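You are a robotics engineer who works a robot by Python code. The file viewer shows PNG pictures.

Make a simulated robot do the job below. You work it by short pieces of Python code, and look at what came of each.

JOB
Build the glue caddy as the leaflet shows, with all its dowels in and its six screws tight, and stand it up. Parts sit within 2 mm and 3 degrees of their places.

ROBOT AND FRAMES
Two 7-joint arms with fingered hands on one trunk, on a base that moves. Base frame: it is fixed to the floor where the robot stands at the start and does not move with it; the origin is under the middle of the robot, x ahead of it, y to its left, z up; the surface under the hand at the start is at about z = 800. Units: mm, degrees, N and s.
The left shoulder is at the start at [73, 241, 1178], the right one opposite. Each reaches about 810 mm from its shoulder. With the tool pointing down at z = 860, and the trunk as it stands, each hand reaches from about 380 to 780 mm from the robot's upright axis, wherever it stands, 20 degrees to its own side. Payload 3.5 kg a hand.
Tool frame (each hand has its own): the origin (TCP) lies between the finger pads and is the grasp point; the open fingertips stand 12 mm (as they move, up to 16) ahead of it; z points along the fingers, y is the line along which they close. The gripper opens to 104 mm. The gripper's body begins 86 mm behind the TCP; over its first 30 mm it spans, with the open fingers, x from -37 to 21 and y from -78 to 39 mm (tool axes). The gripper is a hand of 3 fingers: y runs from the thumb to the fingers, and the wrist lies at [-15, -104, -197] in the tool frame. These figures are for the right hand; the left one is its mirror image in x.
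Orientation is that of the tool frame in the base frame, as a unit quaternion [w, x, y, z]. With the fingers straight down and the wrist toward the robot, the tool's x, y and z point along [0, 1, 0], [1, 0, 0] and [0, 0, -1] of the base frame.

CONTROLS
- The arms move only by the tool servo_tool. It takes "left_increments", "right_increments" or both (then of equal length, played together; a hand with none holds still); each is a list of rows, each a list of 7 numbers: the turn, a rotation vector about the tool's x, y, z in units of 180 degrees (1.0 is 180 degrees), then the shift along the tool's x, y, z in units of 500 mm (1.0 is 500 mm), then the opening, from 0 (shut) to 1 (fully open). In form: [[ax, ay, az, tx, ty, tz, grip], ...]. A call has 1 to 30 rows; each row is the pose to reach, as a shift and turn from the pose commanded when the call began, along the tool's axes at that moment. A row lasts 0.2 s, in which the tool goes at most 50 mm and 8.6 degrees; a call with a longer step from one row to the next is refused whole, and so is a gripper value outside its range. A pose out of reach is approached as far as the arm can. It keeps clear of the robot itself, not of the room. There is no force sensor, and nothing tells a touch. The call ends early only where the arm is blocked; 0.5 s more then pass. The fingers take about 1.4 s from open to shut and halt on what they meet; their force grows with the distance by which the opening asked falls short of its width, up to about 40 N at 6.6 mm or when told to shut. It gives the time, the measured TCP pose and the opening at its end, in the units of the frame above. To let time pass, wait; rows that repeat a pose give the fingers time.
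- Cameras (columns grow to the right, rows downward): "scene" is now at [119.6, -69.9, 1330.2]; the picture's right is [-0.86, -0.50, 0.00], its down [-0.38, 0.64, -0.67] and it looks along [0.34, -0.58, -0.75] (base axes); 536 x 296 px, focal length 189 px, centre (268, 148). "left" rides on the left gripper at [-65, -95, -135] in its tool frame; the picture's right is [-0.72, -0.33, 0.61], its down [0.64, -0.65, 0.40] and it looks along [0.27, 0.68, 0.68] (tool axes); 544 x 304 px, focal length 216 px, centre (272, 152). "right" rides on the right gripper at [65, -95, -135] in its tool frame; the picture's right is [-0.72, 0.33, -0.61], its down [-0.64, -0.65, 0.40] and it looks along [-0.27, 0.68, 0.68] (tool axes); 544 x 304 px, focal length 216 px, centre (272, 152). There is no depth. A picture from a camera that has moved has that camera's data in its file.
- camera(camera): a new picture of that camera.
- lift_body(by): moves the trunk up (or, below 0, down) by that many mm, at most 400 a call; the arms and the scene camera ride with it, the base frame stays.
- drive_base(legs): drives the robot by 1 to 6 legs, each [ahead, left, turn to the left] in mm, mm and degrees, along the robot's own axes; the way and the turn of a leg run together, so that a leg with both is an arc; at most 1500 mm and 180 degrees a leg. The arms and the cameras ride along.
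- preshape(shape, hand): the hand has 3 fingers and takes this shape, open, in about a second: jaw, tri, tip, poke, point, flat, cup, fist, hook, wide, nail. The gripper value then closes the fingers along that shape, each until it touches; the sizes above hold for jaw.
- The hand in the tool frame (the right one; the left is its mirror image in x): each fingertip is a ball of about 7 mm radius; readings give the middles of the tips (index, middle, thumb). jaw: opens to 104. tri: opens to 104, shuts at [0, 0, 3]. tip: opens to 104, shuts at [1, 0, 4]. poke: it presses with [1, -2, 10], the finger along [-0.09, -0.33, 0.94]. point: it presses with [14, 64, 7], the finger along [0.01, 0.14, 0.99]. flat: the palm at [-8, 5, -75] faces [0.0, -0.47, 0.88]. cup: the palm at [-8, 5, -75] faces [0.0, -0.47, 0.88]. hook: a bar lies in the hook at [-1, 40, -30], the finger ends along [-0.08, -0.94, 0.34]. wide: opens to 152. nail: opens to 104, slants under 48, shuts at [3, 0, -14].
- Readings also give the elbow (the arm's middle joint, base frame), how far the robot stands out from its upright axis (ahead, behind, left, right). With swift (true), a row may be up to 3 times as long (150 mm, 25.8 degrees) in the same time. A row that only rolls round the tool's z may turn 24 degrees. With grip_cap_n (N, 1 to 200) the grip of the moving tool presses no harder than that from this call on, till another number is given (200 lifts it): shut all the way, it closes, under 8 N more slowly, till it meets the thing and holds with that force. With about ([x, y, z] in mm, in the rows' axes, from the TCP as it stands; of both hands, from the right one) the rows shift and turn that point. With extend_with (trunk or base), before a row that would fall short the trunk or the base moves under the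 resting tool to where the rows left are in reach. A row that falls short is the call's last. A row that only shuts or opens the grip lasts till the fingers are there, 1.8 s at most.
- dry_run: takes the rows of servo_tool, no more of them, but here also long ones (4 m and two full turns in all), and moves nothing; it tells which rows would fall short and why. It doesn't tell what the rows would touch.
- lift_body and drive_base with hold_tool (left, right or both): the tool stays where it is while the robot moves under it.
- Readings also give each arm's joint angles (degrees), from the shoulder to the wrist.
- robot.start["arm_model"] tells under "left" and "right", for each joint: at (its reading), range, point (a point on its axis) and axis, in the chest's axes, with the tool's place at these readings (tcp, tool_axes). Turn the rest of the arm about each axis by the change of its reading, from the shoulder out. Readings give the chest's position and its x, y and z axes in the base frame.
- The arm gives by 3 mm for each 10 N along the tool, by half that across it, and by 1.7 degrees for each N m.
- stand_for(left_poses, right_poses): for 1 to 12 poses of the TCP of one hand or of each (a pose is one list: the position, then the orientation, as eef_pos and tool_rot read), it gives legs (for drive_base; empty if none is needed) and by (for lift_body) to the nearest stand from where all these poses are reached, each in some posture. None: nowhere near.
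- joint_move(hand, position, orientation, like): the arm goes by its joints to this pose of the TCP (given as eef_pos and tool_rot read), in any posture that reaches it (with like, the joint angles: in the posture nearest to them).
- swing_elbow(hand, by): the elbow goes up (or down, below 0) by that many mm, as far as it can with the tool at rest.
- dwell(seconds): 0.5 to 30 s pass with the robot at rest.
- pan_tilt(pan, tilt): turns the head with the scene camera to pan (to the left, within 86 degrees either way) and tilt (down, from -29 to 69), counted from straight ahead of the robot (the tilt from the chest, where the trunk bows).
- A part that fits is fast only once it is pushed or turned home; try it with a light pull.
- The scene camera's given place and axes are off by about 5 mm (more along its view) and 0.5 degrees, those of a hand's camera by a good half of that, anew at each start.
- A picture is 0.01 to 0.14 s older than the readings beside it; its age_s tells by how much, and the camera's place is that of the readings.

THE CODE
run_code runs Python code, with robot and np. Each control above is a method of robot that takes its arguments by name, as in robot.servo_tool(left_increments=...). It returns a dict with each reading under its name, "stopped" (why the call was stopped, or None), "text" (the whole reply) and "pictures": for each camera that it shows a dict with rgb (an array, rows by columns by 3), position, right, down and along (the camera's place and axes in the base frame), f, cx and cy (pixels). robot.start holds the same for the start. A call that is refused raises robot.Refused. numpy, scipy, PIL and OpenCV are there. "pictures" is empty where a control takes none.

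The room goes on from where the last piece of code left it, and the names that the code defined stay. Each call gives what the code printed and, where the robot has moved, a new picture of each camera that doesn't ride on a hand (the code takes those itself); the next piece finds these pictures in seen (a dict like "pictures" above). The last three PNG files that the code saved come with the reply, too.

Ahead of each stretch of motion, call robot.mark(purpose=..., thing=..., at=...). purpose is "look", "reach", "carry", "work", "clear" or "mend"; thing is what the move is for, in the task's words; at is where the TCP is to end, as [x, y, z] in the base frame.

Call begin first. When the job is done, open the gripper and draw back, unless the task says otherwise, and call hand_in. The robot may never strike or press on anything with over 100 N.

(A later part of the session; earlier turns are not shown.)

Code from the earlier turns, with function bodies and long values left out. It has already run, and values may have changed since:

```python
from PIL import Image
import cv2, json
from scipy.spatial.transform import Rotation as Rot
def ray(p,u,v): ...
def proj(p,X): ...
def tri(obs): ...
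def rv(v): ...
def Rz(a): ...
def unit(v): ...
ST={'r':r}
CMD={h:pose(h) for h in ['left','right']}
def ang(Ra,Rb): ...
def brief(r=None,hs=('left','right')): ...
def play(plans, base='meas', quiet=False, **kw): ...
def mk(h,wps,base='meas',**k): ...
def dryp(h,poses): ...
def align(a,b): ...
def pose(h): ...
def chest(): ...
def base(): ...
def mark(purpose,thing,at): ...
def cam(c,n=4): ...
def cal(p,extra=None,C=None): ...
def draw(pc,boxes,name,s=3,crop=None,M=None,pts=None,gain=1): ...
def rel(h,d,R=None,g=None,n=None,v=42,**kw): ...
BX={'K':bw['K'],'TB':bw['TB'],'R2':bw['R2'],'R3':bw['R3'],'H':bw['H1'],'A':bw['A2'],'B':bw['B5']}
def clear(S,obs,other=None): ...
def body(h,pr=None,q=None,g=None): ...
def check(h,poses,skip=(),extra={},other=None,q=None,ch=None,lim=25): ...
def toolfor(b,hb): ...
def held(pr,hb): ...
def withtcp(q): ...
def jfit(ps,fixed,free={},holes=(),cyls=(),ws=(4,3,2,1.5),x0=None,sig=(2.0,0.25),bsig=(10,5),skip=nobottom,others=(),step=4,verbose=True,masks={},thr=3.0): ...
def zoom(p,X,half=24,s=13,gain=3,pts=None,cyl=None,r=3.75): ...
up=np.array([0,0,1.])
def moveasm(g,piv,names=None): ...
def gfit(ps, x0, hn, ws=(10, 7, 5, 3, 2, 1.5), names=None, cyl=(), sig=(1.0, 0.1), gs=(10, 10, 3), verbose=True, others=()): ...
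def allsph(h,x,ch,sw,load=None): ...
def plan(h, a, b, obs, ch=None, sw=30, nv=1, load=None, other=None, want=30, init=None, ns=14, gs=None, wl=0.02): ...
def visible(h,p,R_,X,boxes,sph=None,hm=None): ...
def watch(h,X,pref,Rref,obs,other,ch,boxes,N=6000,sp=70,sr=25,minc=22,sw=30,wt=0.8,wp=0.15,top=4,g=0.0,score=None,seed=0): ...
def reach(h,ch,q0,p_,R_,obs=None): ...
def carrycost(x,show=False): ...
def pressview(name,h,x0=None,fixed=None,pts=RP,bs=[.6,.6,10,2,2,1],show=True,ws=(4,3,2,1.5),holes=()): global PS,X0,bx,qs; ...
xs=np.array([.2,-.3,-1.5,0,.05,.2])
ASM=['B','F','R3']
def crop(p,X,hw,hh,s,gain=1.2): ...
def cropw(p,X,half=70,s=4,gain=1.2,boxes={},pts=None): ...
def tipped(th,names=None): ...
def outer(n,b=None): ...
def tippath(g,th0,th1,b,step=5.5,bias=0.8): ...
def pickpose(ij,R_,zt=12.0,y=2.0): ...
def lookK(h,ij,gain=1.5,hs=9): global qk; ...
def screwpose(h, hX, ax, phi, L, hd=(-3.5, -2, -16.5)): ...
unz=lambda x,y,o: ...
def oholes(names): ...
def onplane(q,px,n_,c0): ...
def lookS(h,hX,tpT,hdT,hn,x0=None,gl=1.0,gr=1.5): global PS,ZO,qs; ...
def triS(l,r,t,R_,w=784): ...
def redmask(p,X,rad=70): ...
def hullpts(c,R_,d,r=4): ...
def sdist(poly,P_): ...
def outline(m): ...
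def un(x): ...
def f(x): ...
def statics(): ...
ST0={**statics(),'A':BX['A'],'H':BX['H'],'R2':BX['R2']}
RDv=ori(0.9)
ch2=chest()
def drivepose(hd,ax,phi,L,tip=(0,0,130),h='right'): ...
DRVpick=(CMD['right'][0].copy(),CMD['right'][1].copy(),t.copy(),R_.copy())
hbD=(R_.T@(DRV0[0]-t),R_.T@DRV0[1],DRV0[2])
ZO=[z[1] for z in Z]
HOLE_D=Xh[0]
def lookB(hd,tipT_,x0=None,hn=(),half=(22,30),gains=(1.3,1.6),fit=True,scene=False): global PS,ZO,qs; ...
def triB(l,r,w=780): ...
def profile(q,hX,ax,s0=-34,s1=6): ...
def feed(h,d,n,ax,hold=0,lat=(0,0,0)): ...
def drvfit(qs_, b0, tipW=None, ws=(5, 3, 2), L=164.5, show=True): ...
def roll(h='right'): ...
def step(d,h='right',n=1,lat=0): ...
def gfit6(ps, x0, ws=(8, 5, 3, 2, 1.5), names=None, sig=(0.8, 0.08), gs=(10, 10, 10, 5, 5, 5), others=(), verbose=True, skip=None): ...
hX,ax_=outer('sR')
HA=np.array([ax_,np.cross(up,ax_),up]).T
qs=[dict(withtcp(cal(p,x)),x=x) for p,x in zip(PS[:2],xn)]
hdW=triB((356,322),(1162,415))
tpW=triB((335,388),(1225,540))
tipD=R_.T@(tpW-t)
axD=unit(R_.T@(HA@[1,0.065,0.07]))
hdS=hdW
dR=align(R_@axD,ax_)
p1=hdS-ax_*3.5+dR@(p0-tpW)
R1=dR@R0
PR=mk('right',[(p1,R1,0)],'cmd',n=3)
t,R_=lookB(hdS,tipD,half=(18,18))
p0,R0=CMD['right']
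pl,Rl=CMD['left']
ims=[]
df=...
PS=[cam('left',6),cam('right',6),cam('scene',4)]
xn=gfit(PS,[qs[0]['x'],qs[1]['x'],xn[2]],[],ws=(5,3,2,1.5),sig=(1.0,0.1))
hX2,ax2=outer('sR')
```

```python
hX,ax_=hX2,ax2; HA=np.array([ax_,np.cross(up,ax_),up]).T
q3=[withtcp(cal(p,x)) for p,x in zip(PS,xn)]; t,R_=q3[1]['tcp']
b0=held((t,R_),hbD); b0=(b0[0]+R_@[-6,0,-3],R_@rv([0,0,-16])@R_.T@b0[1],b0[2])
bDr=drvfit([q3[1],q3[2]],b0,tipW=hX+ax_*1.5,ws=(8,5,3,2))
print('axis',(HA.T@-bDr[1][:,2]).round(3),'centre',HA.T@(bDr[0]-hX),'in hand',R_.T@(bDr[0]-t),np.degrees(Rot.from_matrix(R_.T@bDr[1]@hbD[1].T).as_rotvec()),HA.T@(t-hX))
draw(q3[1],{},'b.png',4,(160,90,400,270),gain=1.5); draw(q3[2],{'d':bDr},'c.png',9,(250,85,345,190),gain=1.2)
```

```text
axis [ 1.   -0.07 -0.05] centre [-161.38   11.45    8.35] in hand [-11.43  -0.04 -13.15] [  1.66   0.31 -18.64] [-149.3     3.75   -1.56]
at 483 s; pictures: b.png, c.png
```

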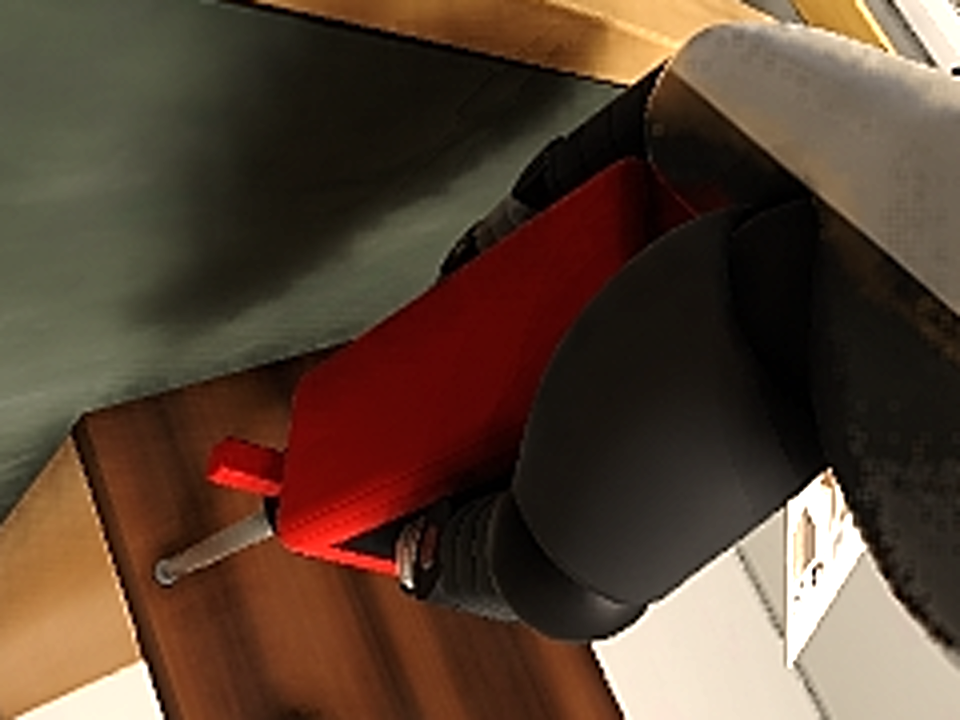

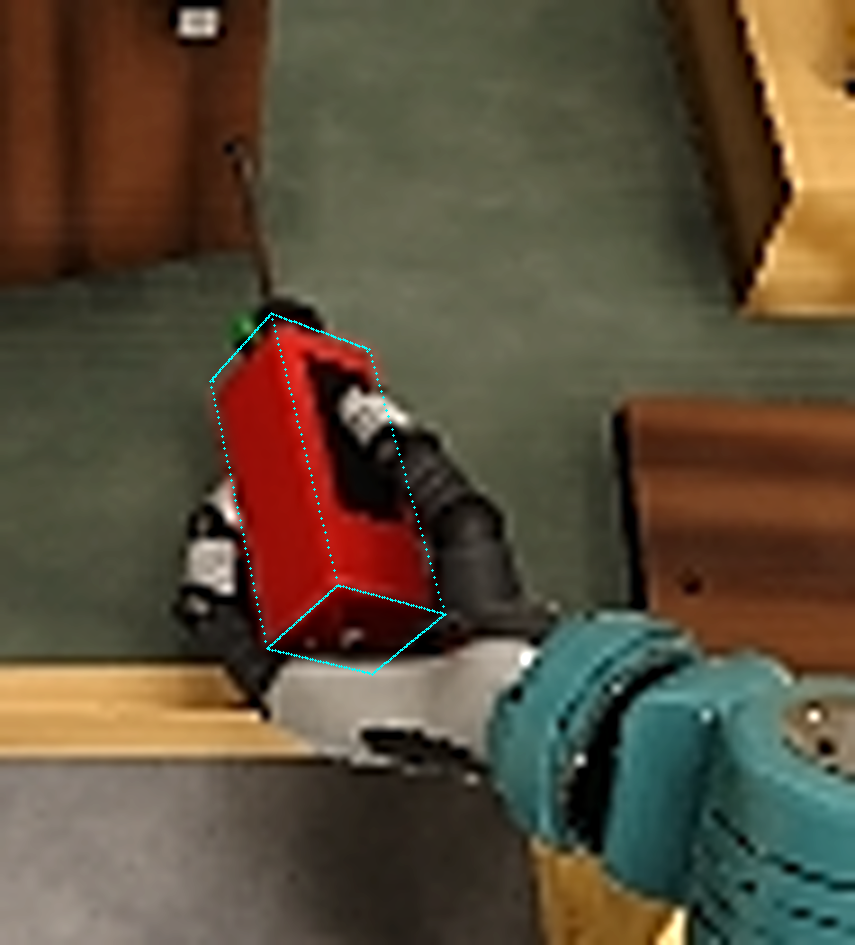

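```python
dR=align(-bDr[1][:,2],unit(ax_+HA@[0,0.012,0.012])); p0,R0=CMD['right']; tipW=hX+ax_*1.5
p1=tipW+dR@(p0-tipW)-ax_*1.5+HA@[0,1.0,0]; R1=dR@R0
PR=mk('right',[(p1,R1,0)],'cmd',n=4); check('right',PR,skip=('red',),lim=30)
play({'right':PR},'cmd'); m0=pose('right')[0]; print(roll(),ST['r']['right_fingertips'])
ims=[];im2=[]
a,df=step(7.5,n=2)
for i in range(3):
    a,df=step(float(np.clip(11.5-df+0.8,0.3,3)),n=3); im2.append(zoom(cal(cam('left',1),xn[0]),hX-ax_*3,half=12,s=13,gain=1.8)[0])
    if abs(roll())>25: break
step(-max(0,df-2.0),n=2)
PS=[cam('left',6),cam('right',6),cam('scene',4)]
Image.fromarray(np.hstack(im2+[zoom(cal(p,x),hX-ax_*3,half=12,s=13,gain=1.8)[0] for p,x in zip(PS[:2],xn)])).save('a.png'); draw(cal(PS[2],xn[2]),{},'c.png',9,(250,85,345,190),gain=1.2)
```

```text
right rows 4 ikerr 0.0 jmargin 26 q [ 44.  46. -82. 115. -21. -28. -50.] elbow [ 158. -841. 1001.] {'table': (11, 3), 'A': (13, 3)}
right p [ 434.75 -475.44  846.5 ] z [ 0.97  0.23 -0.01] y [-0.19  0.76 -0.62] open 30.5 cmd-meas [ 3.73 -1.6   0.14] 0.31 q [44.5, 45.9, -81.9, 115.7, -20.9, -28.2, -49.9]
t 484.7 stopped None
-15.384977832216551 [[2.0, 22.7, 2.7], [-10.1, 28.9, 3.5], [-17.1, -22.8, 0.5]]
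t 485.7 adv [ 3.3 -0.3 -2.4] defl [ 7.5 -2.1  2.5] twist [-0.46  0.17 -0.55] roll -29 [[3.7, 19.9, 2.2], [-8.5, 27.1, 3.1], [-24.8, -20.1, -1.3]]
t 486.6 adv [ 2.8  0.2 -1.2] defl [11.  -2.5  1.3] twist [-0.7  -0.61 -0.68] roll -31 [[7.8, 17.0, 2.3], [-8.3, 27.7, 3.0], [-23.9, -21.6, -2.5]]
t 487.6 adv [ 1.8 -1.9 -0.9] defl [ 3.  -0.4  1. ] twist [-0.59 -0.46 -0.35] roll -27 [[7.8, 18.8, 2.3], [-8.3, 27.7, 3.0], [-21.1, -21.6, -1.2]]
at 488 s; pictures: scene, a.png, c.png
```

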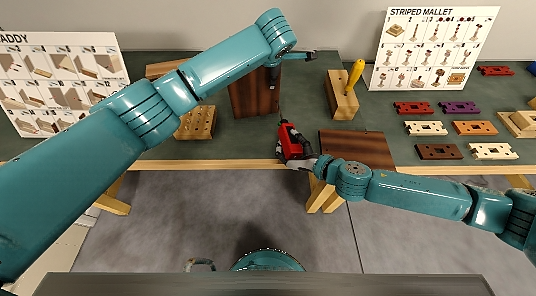

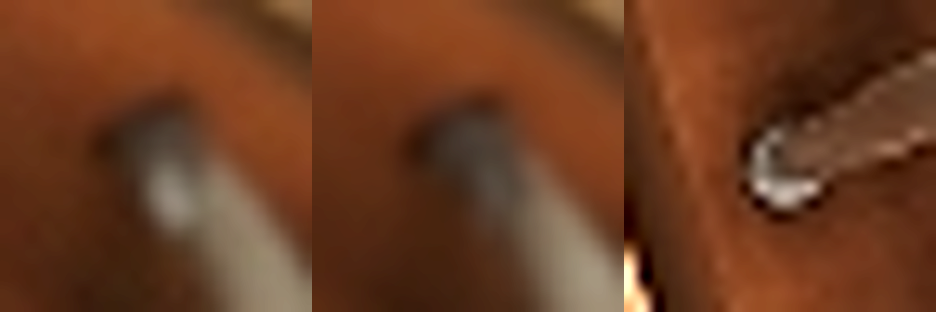

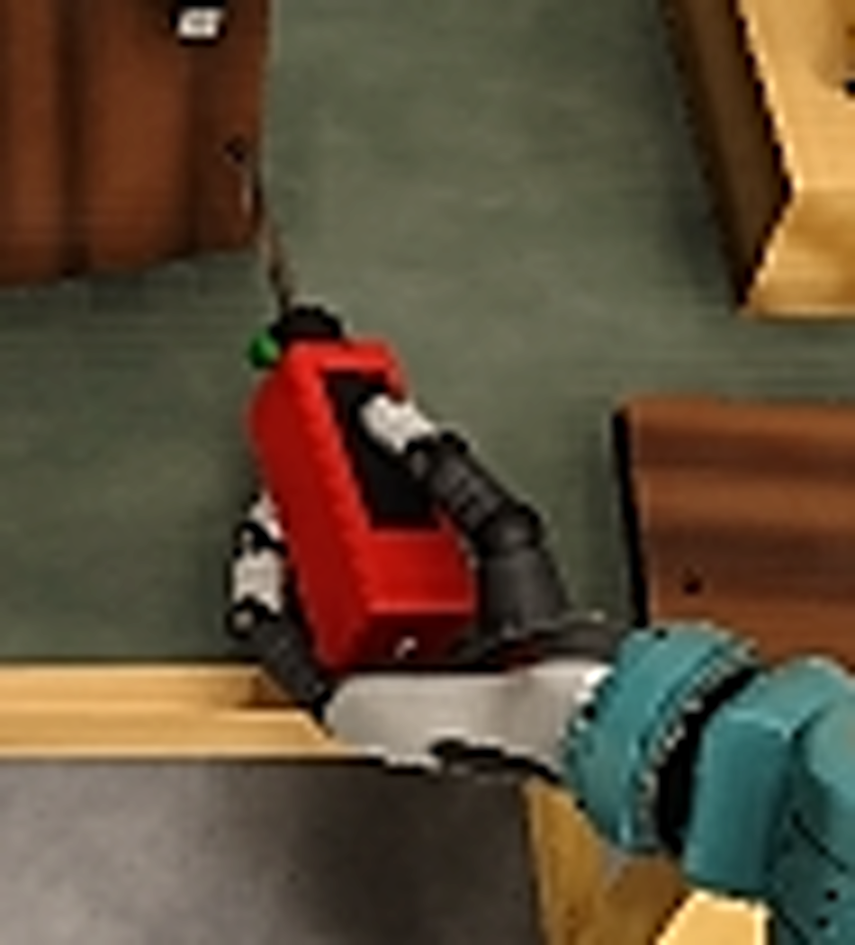

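```python
PS=[cam('left',12),cam('right',12),cam('scene',4)]
xn=gfit(PS,xn,[],ws=(3,2,1.5),sig=(0.8,0.08)); FX={k:BX[k] for k in ASM}; hX,ax_=outer('sR'); HA=np.array([ax_,np.cross(up,ax_),up]).T
def ring(q,im,o,X,ax,r,col):
    e1=unit(np.cross(ax,[0.3,0.2,0.9])); e2=np.cross(ax,e1)
    for a in np.linspace(0,2*np.pi,28,endpoint=False):
        uv=proj(q,X+r*(e1*np.cos(a)+e2*np.sin(a))); cv2.circle(im,(int((uv[0]-o[0]+.5)*o[2]),int((uv[1]-o[1]+.5)*o[2])),2,col,-1)
Z=[]
for p,x in zip(PS[:2],xn):
    q=cal(p,x); im,o=zoom(q,hX-ax_*3,half=12,s=24,gain=2.2); ring(q,im,o,hX,ax_,4.2,(0,255,0)); ring(q,im,o,hX-ax_*3,ax_,4,(0,160,255)); Z.append(im)
Image.fromarray(np.hstack(Z)).save('a.png'); Image.fromarray(np.clip(profile(cal(PS[0],xn[0]),hX,ax_,s0=-26,s1=14)*1.6,0,255).astype(np.uint8)).save('b.png')
```

```text
assembly moved [ 0.11 -0.    0.15] now [ 572.61 -366.27  905.2 ] [-74.6  60.2 -60.2]
at 488 s; pictures: a.png, b.png
```

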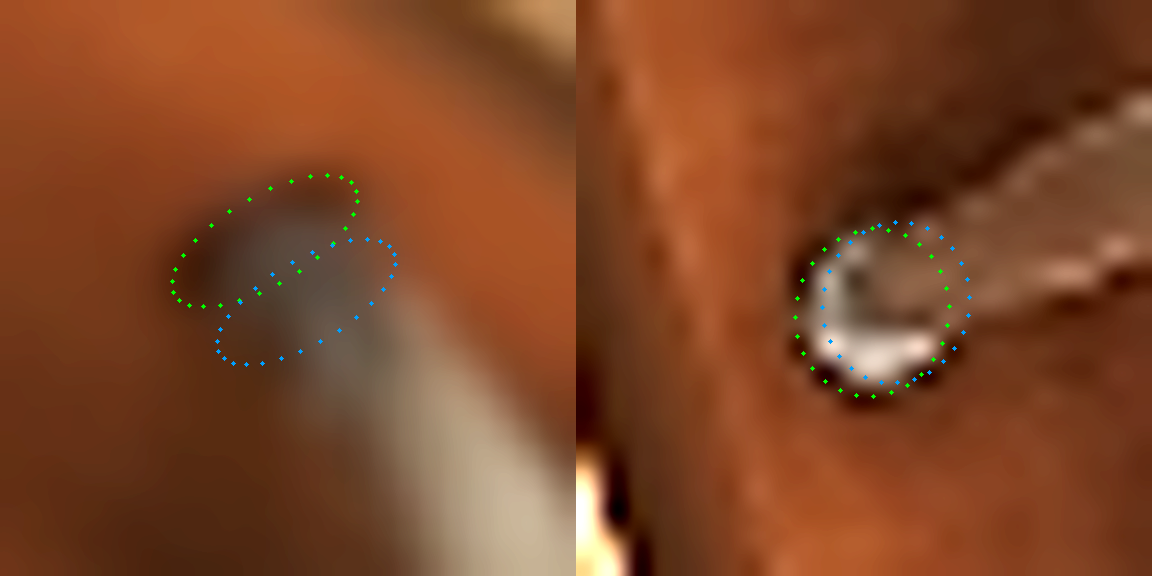

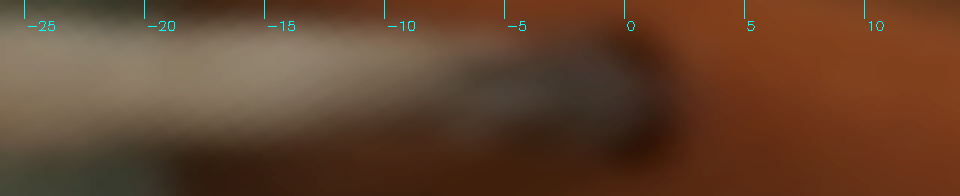

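```python
mark('mend','cordless driver',DRVpick[0])
p0,R0=CMD['right']
play({'right':[(p0-ax_*d+up*z,R0,0) for d,z in ((4,0),(9,0),(15,2),(20,4))]},'cmd'); print(roll(),ST['r']['right_fingertips'])
qs=[dict(x=x) for x in xn[:2]]
t,R_=lookB(hX-ax_*1,tipD,half=(24,26))
Z=[]
for q in qs:
    im,o=zoom(q,hX,half=10,s=28,gain=2.0); ring(q,im,o,hX,ax_,4.2,(0,255,0)); ring(q,im,o,hX-ax_*2,ax_,4,(0,160,255)); Z.append(im)
Image.fromarray(np.hstack(Z)).save('b.png')
```

```text
right p [ 419.42 -480.44  851.1 ] z [ 0.97  0.23 -0.  ] y [-0.18  0.77 -0.62] open 28.2 cmd-meas [ 0.98 -0.51 -0.46] 0.25 q [43.4, 47.9, -82.7, 119.1, -23.7, -30.0, -48.2]
t 489.7 stopped None
-27.14347543413062 [[7.8, 18.8, 3.1], [-7.6, 27.5, 4.1], [-21.1, -21.6, -1.2]]
left [ 0.06 -0.34 -0.19 -0.28  0.05 -0.05] [(114, 0.36), 0, 0]
right [ 0.49 -0.54 -1.51  0.01  0.08  0.09] [(98, 0.12), 0, 0]
no slip: bit-head [-10.31   3.23   4.21] cmd-meas [ 0.85 -0.7  -0.46]
at 490 s; pictures: scene, a.png, b.png
```

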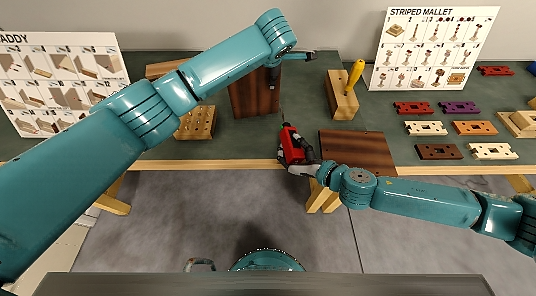

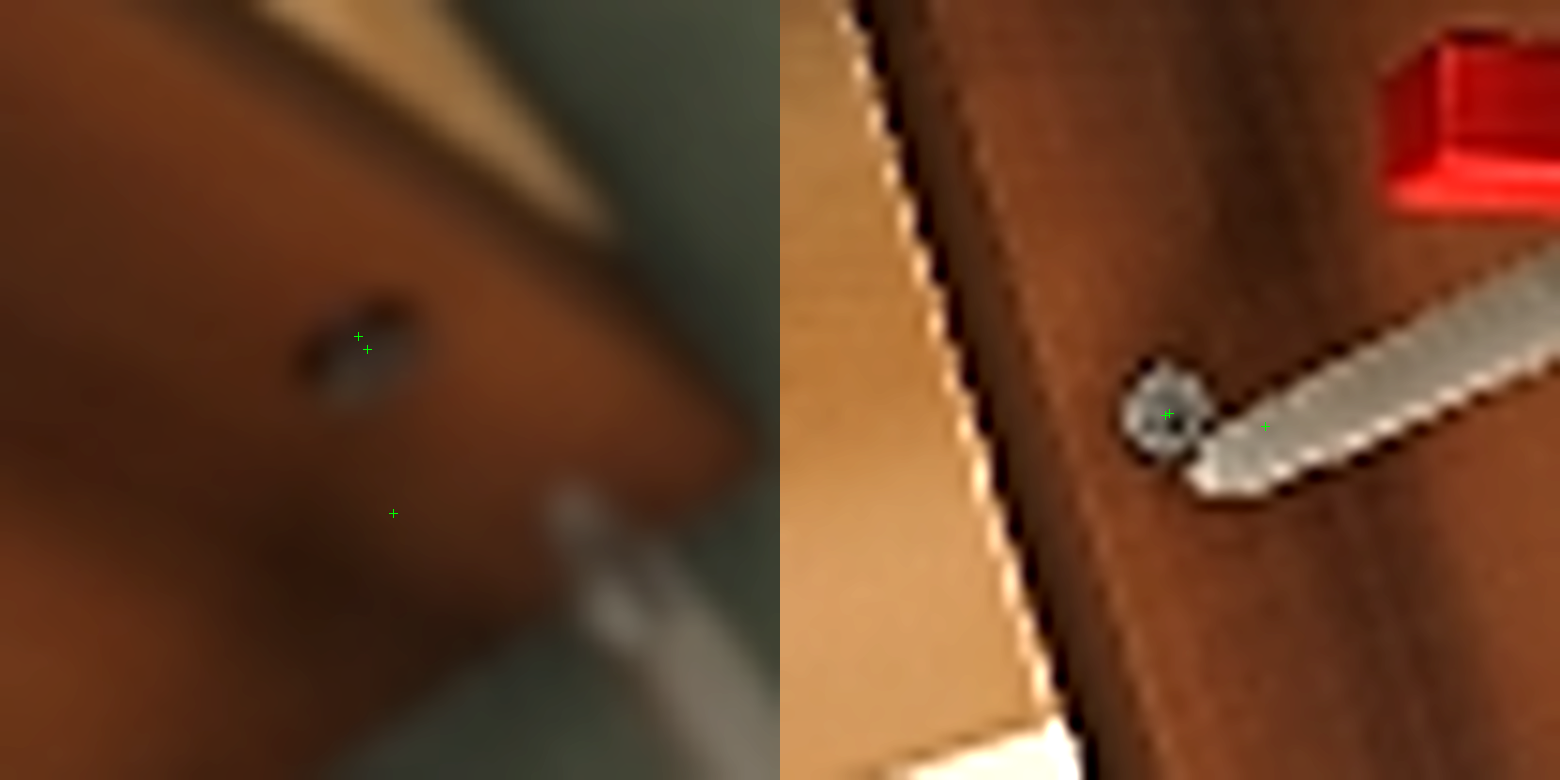

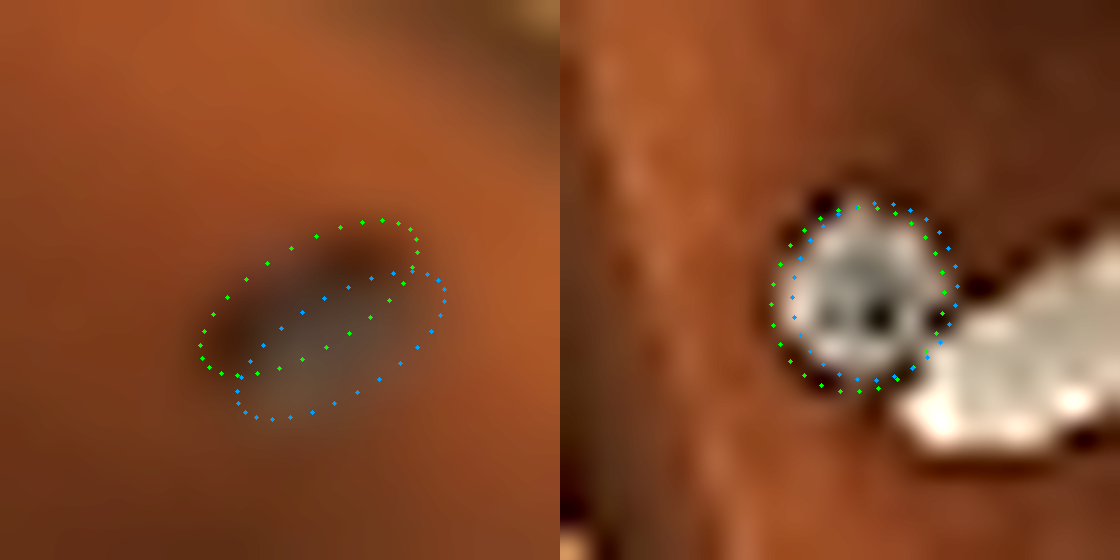

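```python
tpW=triB((562,485),(1188,478))
q3=[withtcp(cal(p,x)) for p,x in zip([PS[0],PS[1],cam('scene',6)],[qs[0]['x'],qs[1]['x'],xn[2]])]
b0=held((t,R_),hbD); b0=(b0[0]+R_@[-8,0,-4],R_@rv([0,0,-28])@R_.T@b0[1],b0[2])
bDr=drvfit([q3[1],q3[2]],b0,tipW=tpW,ws=(8,5,3,2))
hbN=(R_.T@(bDr[0]-t),R_.T@bDr[1],bDr[2]); tipD=R_.T@(tpW-t)
print('in hand',hbN[0],np.degrees(Rot.from_matrix(hbN[1]@hbD[1].T).as_rotvec()),tipD)
draw(q3[1],{'d':bDr},'b.png',4,(160,90,400,270),gain=1.5); draw(q3[2],{'d':bDr},'c.png',9,(250,85,345,190),gain=1.2)
DRVH=(np.array([682,-670.6,969.8]),Rz(0.9),(36,42,110))
pD,RD_=toolfor((DRVH[0]+up*80,DRVH[1],DRVH[2]),hbN); print(pD,np.degrees(Rot.from_matrix(RD_@RDv.T).as_rotvec()))
LDd=np.array([[*(hbN[0]-hbN[1][:,2]*z),28] for z in(-30,-5,20,40)]+[[*(hbN[0]-hbN[1][:,2]*z),r] for z,r in ((65,16),(90,4),(110,4),(130,4),(148,4),(162,4))],float)
obsU={**ST0,**FX}; obsD={k:v for k,v in obsU.items() if k!='red'}; oth=body('left')
a=(*CMD['right'],0.3)
wr=plan('right',a,(pD,RD_,0.3),obsD,ch2,sw=30,nv=2,load=LDd,other=oth,want=35,init=[(np.array([390,-560,940.]),rv(np.degrees(Rot.from_matrix(RD_@a[1].T).as_rotvec())*0.35)@a[1],.3),(np.array([560,-640,1090.]),rv(np.degrees(Rot.from_matrix(RD_@a[1].T).as_rotvec())*0.8)@a[1],.3)])
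wr=[(w[0],w[1],0) for w in wr]; PR=mk('right',wr,'cmd'); qq=check('right',PR,skip=('red',),lim=40); dryp('right',PR)
print([round(min(clear(np.c_[x[0]+LDd[:,:3]@x[1].T,LDd[:,3]],obsD,oth).values())) for x in PR], ang(a[1],RD_))
```

```text
rel hole [-15.92  -6.13   5.74] tool [ -9.8  -8.1 148.8] [array([ 0.2, -0.3]), array([ 0.2, -0.1])]
in hand [ -7.41  -2.64 -14.28] [  2.33  -0.06 -26.72] [ -9.84  -8.11 148.85]
[ 688.15 -665.1  1035.74] [  0.36  -2.3  -26.48]
via [([390.0, -579.0, 917.0], 11), ([595.0, -694.0, 1155.0], 11)] viol 0.2
right rows 24 ikerr 0.0 jmargin 7 q [ 82.  -0.  -3.  43. -13. -81.  26.] elbow [ 318. -643. 1129.] {'table': (20, 0), 'A': (23, 0)}
every row is in reach
right fingertips at the last pose, as now bent (base frame): [[414.0, -882.0, 1032.0], [409.0, -899.0, 1031.0], [365.0, -871.0, 1035.0]]
[19, 42, 50, 57, 56, 43, 32, 37, 43, 43, 40, 39, 40, 38, 34, 34, 43, 56, 61, 52, 37, 33, 29, 14] 170.1086620199926
at 490 s; pictures: scene, b.png, c.png
```

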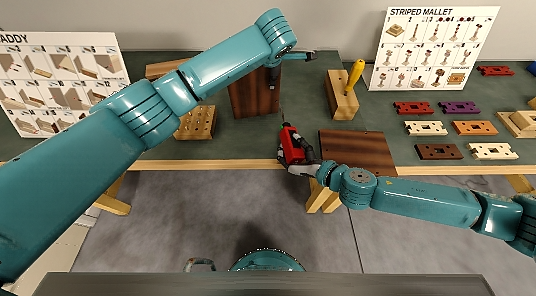

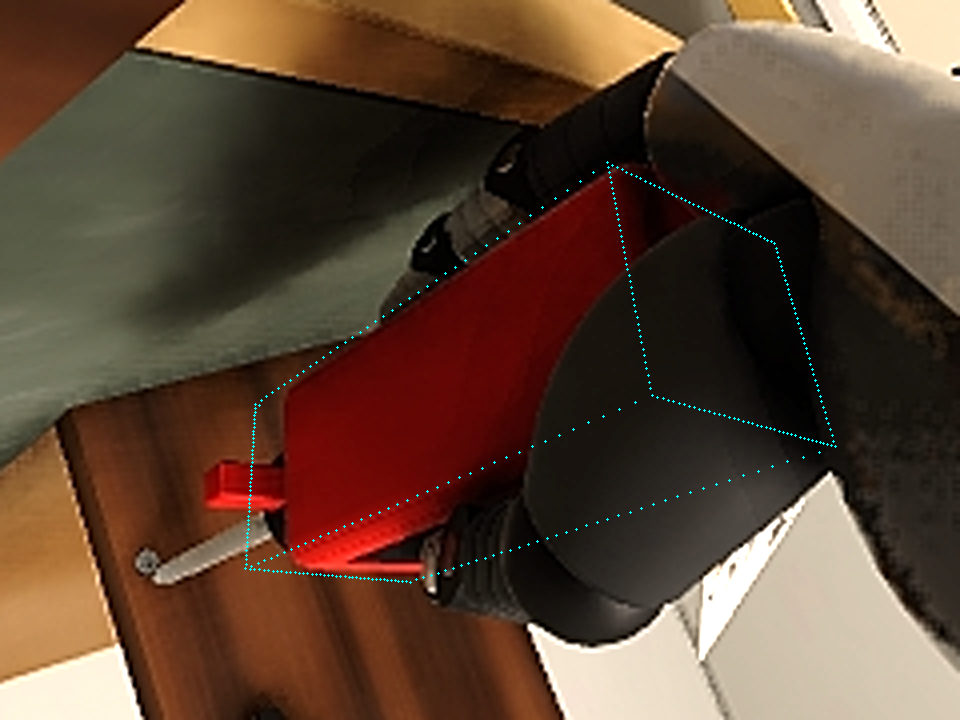

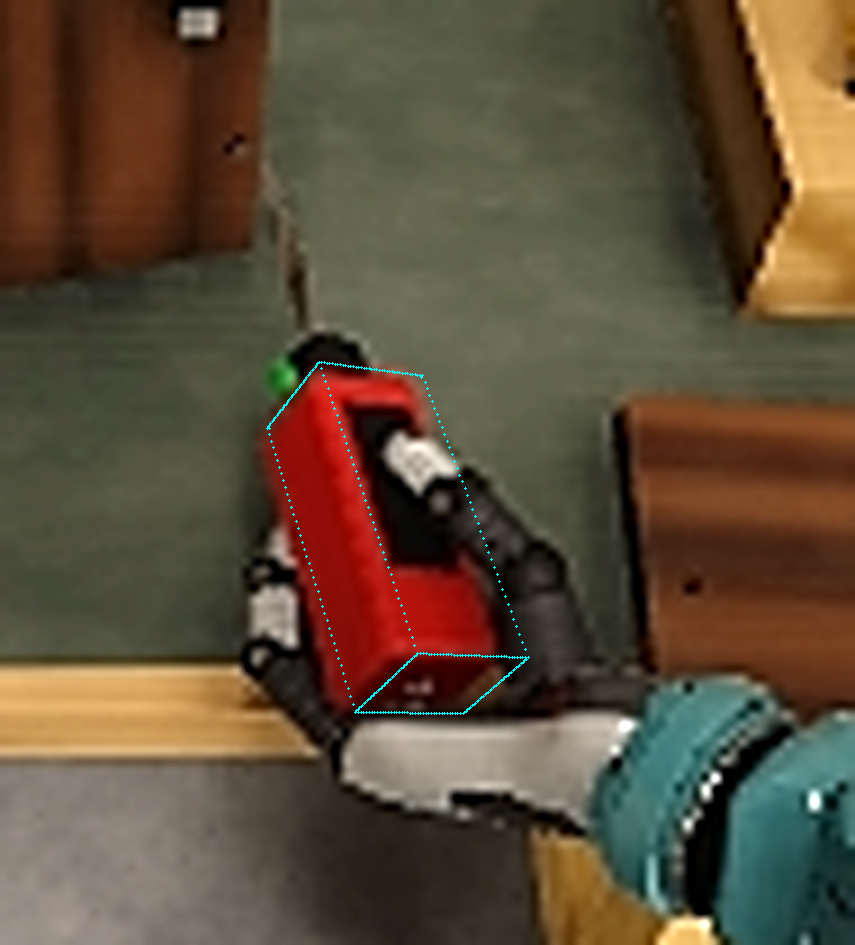

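```python
play({'right':PR},'cmd'); print(roll(),ST['r']['right_fingertips'])
def lookTB(tipT_,x0=None):
    global qs,PS,ZO
    PS=[cam('scene',8),cam('right',8)]
    qs,_=jfit(PS,{'TB':BX['TB']},{},ws=(4,3,2,1.5),x0=x0 or [xs,np.zeros(6)],sig=(1.5,0.15),verbose=True); t,R_=qs[1]['tcp']; a=t+R_@tipT_; print('no slip: tip-hole',(a-HOLE_D).round(1))
    Z=[zoom(q,HOLE_D+up*35,half=hf,s=780/2/hf,gain=1.2,pts=[HOLE_D,a]) for q,hf in zip(qs,(26,30))]; ZO=[z[1] for z in Z]
    Image.fromarray(np.hstack([z[0][:780,:780] for z in Z])).save('a.png'); return t,R_
t,R_=lookTB(tipD)
```

```text
right p [ 686.94 -663.62 1037.5 ] z [ 0.04 -0.   -1.  ] y [ 0.9  -0.43  0.04] open 27.8 cmd-meas [ 1.21 -1.48 -1.76] 0.21 q [84.0, 6.0, -21.2, 42.8, 3.2, -82.2, 33.1]
t 495.1 stopped None
-32.22887597610881 [[8.0, 16.9, 2.0], [-7.6, 27.5, 4.1], [-24.1, -21.0, -1.9]]
scene [ 0.16 -0.02  0.02 -0.02  0.01  0.01] [(40, 0.04), 0, 0]
right [-0.42  0.37 -0.27 -0.   -0.06 -0.03] [(48, 0.09), 0, 0]
no slip: tip-hole [-0.6  4.5 16.9]
at 495 s; pictures: scene, a.png
```

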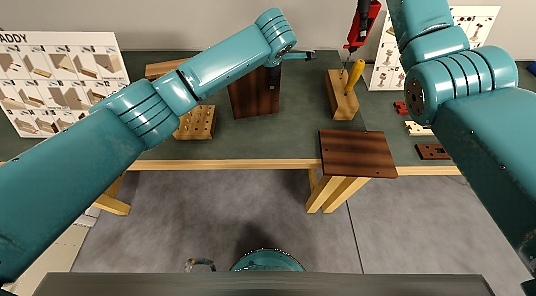

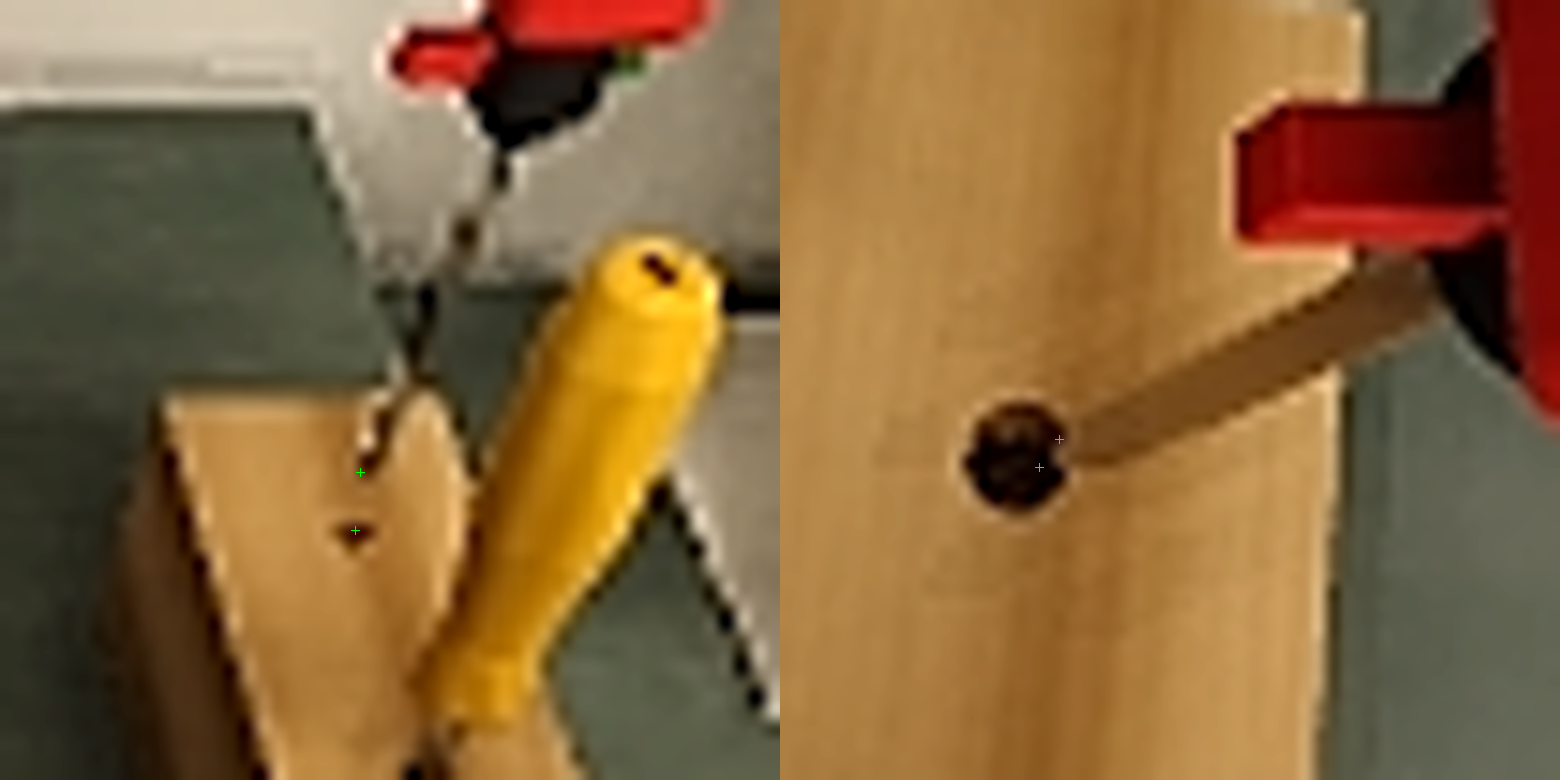

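```python
def tri2(l,r,w=780): X,e=tri([(qs[0],*unz(*l,ZO[0])),(qs[1],*unz(r[0]-w,r[1],ZO[1]))]); return X
hW=tri2((353,535),(1018,458)); 
dr=ray(qs[1],*unz(1018-780,458,ZO[1])); hW2=qs[1]['position']+dr*(869.6-qs[1]['position'][2])/dr[2]
dr=ray(qs[1],*unz(1060-780,447,ZO[1])); zt=(t+R_@tipD)[2]; tW=qs[1]['position']+dr*(zt-qs[1]['position'][2])/dr[2]
n1=np.cross(ray(qs[0],*unz(365,468,ZO[0])),ray(qs[0],*unz(512,150,ZO[0]))); n2=np.cross(ray(qs[1],*unz(1060-780,447,ZO[1])),ray(qs[1],*unz(1440-780,272,ZO[1]))); a=unit(np.cross(n1,n2)); a*=-np.sign(a[2])
print(hW,hW2,tW,tri2((365,468),(1060,447)),'axis',a.round(3),'from grip',unit(tW-(t+R_@[-11,-1,1])).round(3))
```

```text
[ 683.03 -671.55  869.08] [ 683.06 -670.42  869.6 ] [ 680.62 -667.79  888.33] [ 680.21 -667.53  890.07] axis [-0.04  0.09 -1.  ] from grip [-0.    0.03 -1.  ]
at 495 s; pictures: none, as the robot has not moved
```

```python
HOLE_D=np.array([683.0,-670.8,869.6])
dR=align(unit(np.array([-0.02,0.055,-1])),-up); p0,R0=CMD['right']; p1=HOLE_D+up*8+dR@(p0-tW); R1=dR@R0
play({'right':[(p0*.4+p1*.6+up*2,rv(np.degrees(Rot.from_matrix(dR).as_rotvec())*.6)@R0,0),(p1,R1,0)]+[(p1-up*d,R1,0) for d in (6,13,22)]},'cmd'); print(roll())
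df=CMD['right'][0]-pose('right')[0]
if df[2]>-2.8:
    play({'right':[(p1-up*d,R1,0) for d in (32,44,56,65,70)]},'cmd'); print(roll(),ST['r']['right_fingertips'])
PS=[cam('scene',4),cam('right',4)]
draw(cal(PS[1]),{'d':DRVH},'a.png',2,gain=1.3); Image.fromarray(cropw(cal(PS[0],xs),np.array([682,-669,950.]),45,8,boxes={'d':DRVH})).save('b.png')
```

```text
right p [ 686.16 -657.05 1009.2 ] z [ 0.07 -0.06 -1.  ] y [ 0.9  -0.43  0.09] open 27.8 cmd-meas [ 1.42 -2.97 -6.44] 0.61 q [78.8, 5.9, -23.4, 47.5, 0.1, -80.7, 35.3]
t 496.5 stopped None
-32.22887597610881
at 497 s; pictures: scene, a.png, b.png
```

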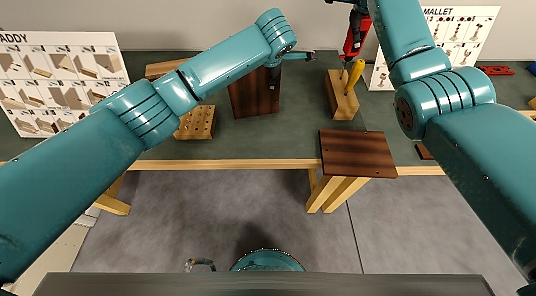

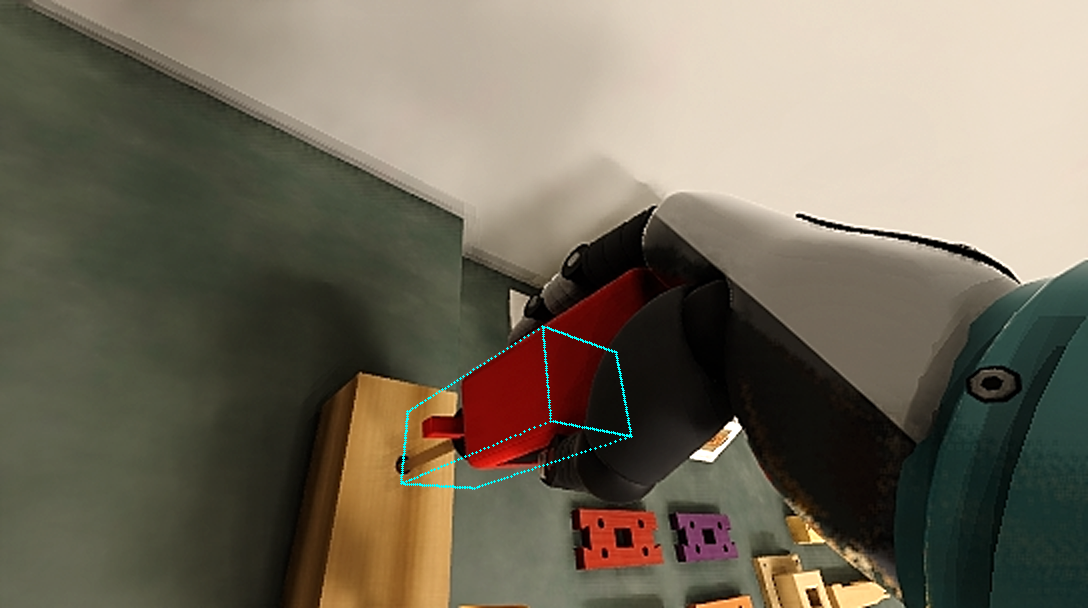

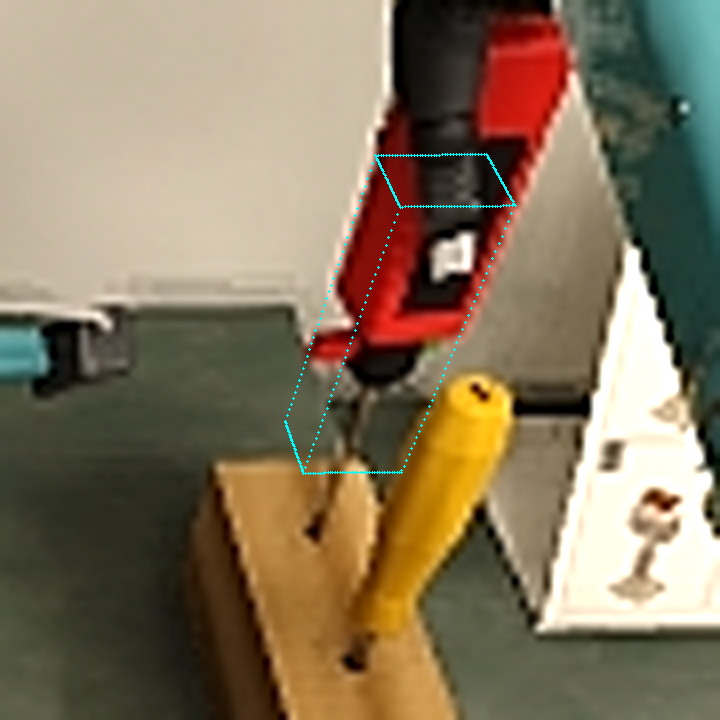

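```python
rel('right',[0,0,5.5],n=1); print(roll(),ST['r']['right_fingertips'])
t,R_=lookTB(tipD,x0=[q['x'] for q in qs])
bDr=drvfit([qs[1],qs[0]],held((t,R_),hbN),ws=(6,4,3,2)); print(bDr[0],-bDr[1][:,2])
```

```text
right p [ 687.09 -660.77 1009.6 ] z [ 0.07 -0.06 -1.  ] y [ 0.9  -0.43  0.08] open 27.8 cmd-meas [ 0.49  0.74 -1.34] 0.37 q [79.1, 6.0, -23.3, 47.1, 0.3, -80.7, 35.1]
t 497.3 stopped None
-30.736118622621614 [[9.3, 17.3, 1.9], [-7.6, 27.5, 4.1], [-22.7, -21.5, -2.0]]
scene [ 0.09  0.03  0.03 -0.    0.01  0.01] [(40, 0.04), 0, 0]
right [-0.26  0.34 -0.69 -0.03 -0.03 -0.01] [(48, 0.08), 0, 0]
no slip: tip-hole [ 1.2 -2.2 -8.8]
[ 687.2  -670.53 1011.37] [-0.2   0.24 -0.95]
at 497 s; pictures: scene, a.png
```

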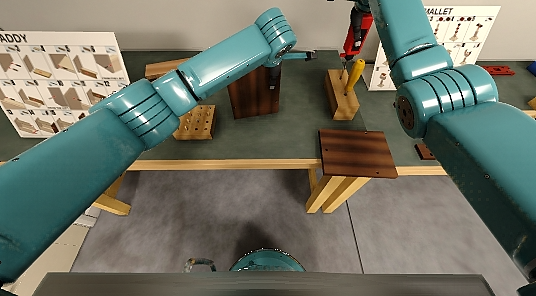

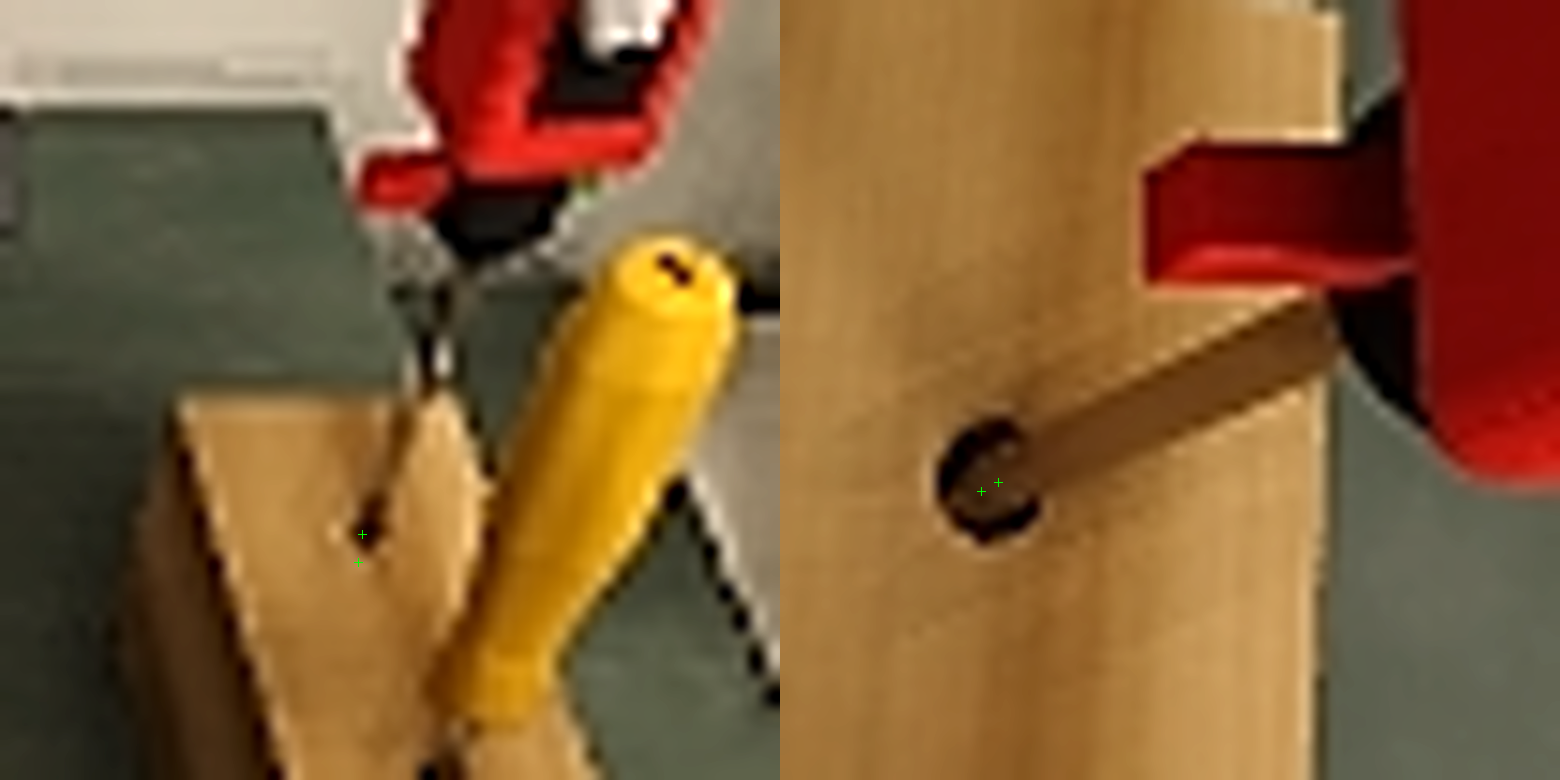

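```python
p0,R0=CMD['right']; p1=p0+[-1.0,2.4,0]
play({'right':[(p1+up*1.5,R0,0),(p1,R0,0),(p1-up*2,R0,0),(p1-up*5,R0,0)]},'cmd'); print(roll())
df=CMD['right'][0]-pose('right')[0]
if df[2]>-3:
    play({'right':[(p1-up*d,R0,0) for d in (10,17,25)]},'cmd'); print(roll(),ST['r']['right_fingertips'])
t,R_=lookTB(tipD,x0=[q['x'] for q in qs])
```

```text
right p [ 685.7  -657.23 1003.7 ] z [ 0.07 -0.06 -1.  ] y [ 0.9  -0.43  0.08] open 27.8 cmd-meas [ 0.89 -0.39 -0.44] 0.34 q [78.0, 5.8, -23.5, 48.2, -0.1, -80.8, 35.7]
t 498.4 stopped None
-30.736118622621614
right p [ 685.43 -657.66  983.6 ] z [ 0.07 -0.06 -1.  ] y [ 0.9  -0.43  0.08] open 27.8 cmd-meas [ 1.15  0.04 -0.34] 0.34 q [76.0, 6.0, -23.5, 48.0, -0.5, -78.7, 36.3]
t 499.5 stopped None
-30.736118622621614 [[9.3, 17.3, 1.9], [-7.6, 27.5, 4.1], [-22.7, -21.5, -2.0]]
scene [ 0.05  0.23 -0.18  0.02 -0.01  0.  ] [(40, 0.05), 0, 0]
right [ 0.64 -0.25 -0.17  0.01  0.01 -0.01] [(49, 0.09), 0, 0]
no slip: tip-hole [  0.8  -0.7 -34.6]
at 500 s; pictures: scene, a.png
```

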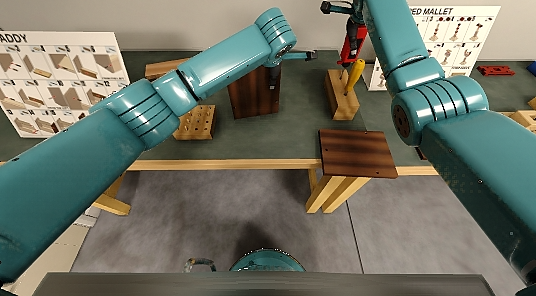

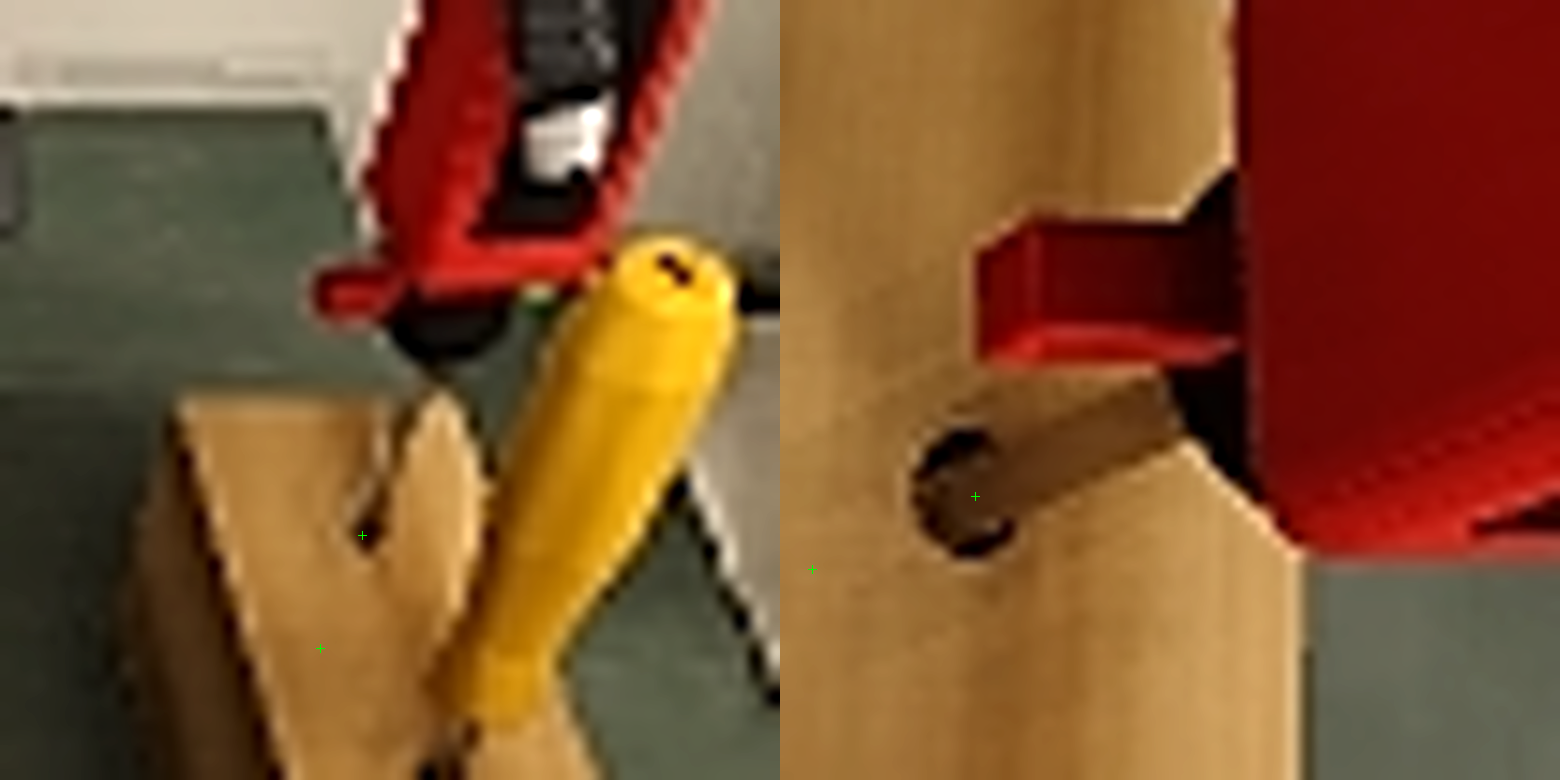

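```python
import inspect
brief(ST['r'],('left','right'))
print(base(),chest())
```

```text
left p [ 586.1  -415.74  926.9 ] z [ 0.01 -0.   -1.  ] y [0.98 0.19 0.01] open 10.4 cmd-meas [ -3.23  -0.53 -15.7 ] 0.61 q [77.4, -1.9, -65.7, 62.2, 25.2, -85.4, 66.5]
right p [ 685.43 -657.66  983.6 ] z [ 0.07 -0.06 -1.  ] y [ 0.9  -0.43  0.08] open 27.8 cmd-meas [ 1.15  0.04 -0.34] 0.34 q [76.0, 6.0, -23.5, 48.0, -0.5, -78.7, 36.3]
t 499.5 stopped None
(array([ -51.74, -406.92,    0.  ]), -0.29999999999999716) (array([   1.61, -404.19, 1185.6 ]), array([[ 0.99,  0.01,  0.14],
       [-0.01,  1.  , -0.  ],
       [-0.14, -0.  ,  0.99]]))
at 500 s; pictures: none, as the robot has not moved
```

```python
p,R=CMD['right']
mark('mend','red driver',p-up*27)
for dz,n in ((-18,2),(-6,1),(-3,1)):
    rel('right',[0,0,dz],n=n,quiet=True)
    print(pose('right')[0].round(1),(CMD['right'][0]-pose('right')[0]).round(1),roll())
    if np.linalg.norm(CMD['right'][0]-pose('right')[0])>2.6: break
PS=[cam('scene',8),cam('right',8)]
Z=[zoom(q,HOLE_D+up*70,half=hf,s=780/2/hf,gain=1.2,pts=[HOLE_D]) for q,hf in zip(PS,(45,110))]
Image.fromarray(np.hstack([z[0][:780,:780] for z in Z])).save('a.png')
```

```text
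[ 686.3 -657.5  965. ] [ 0.2 -0.1  0.3] -30.736118622621614
[ 686.3 -657.4  960.1] [ 0.3 -0.2 -0.8] -30.736118622621614
[ 685.9 -658.1  957.2] [ 0.7  0.5 -0.9] -30.736118622621614
at 502 s; pictures: scene, a.png
```

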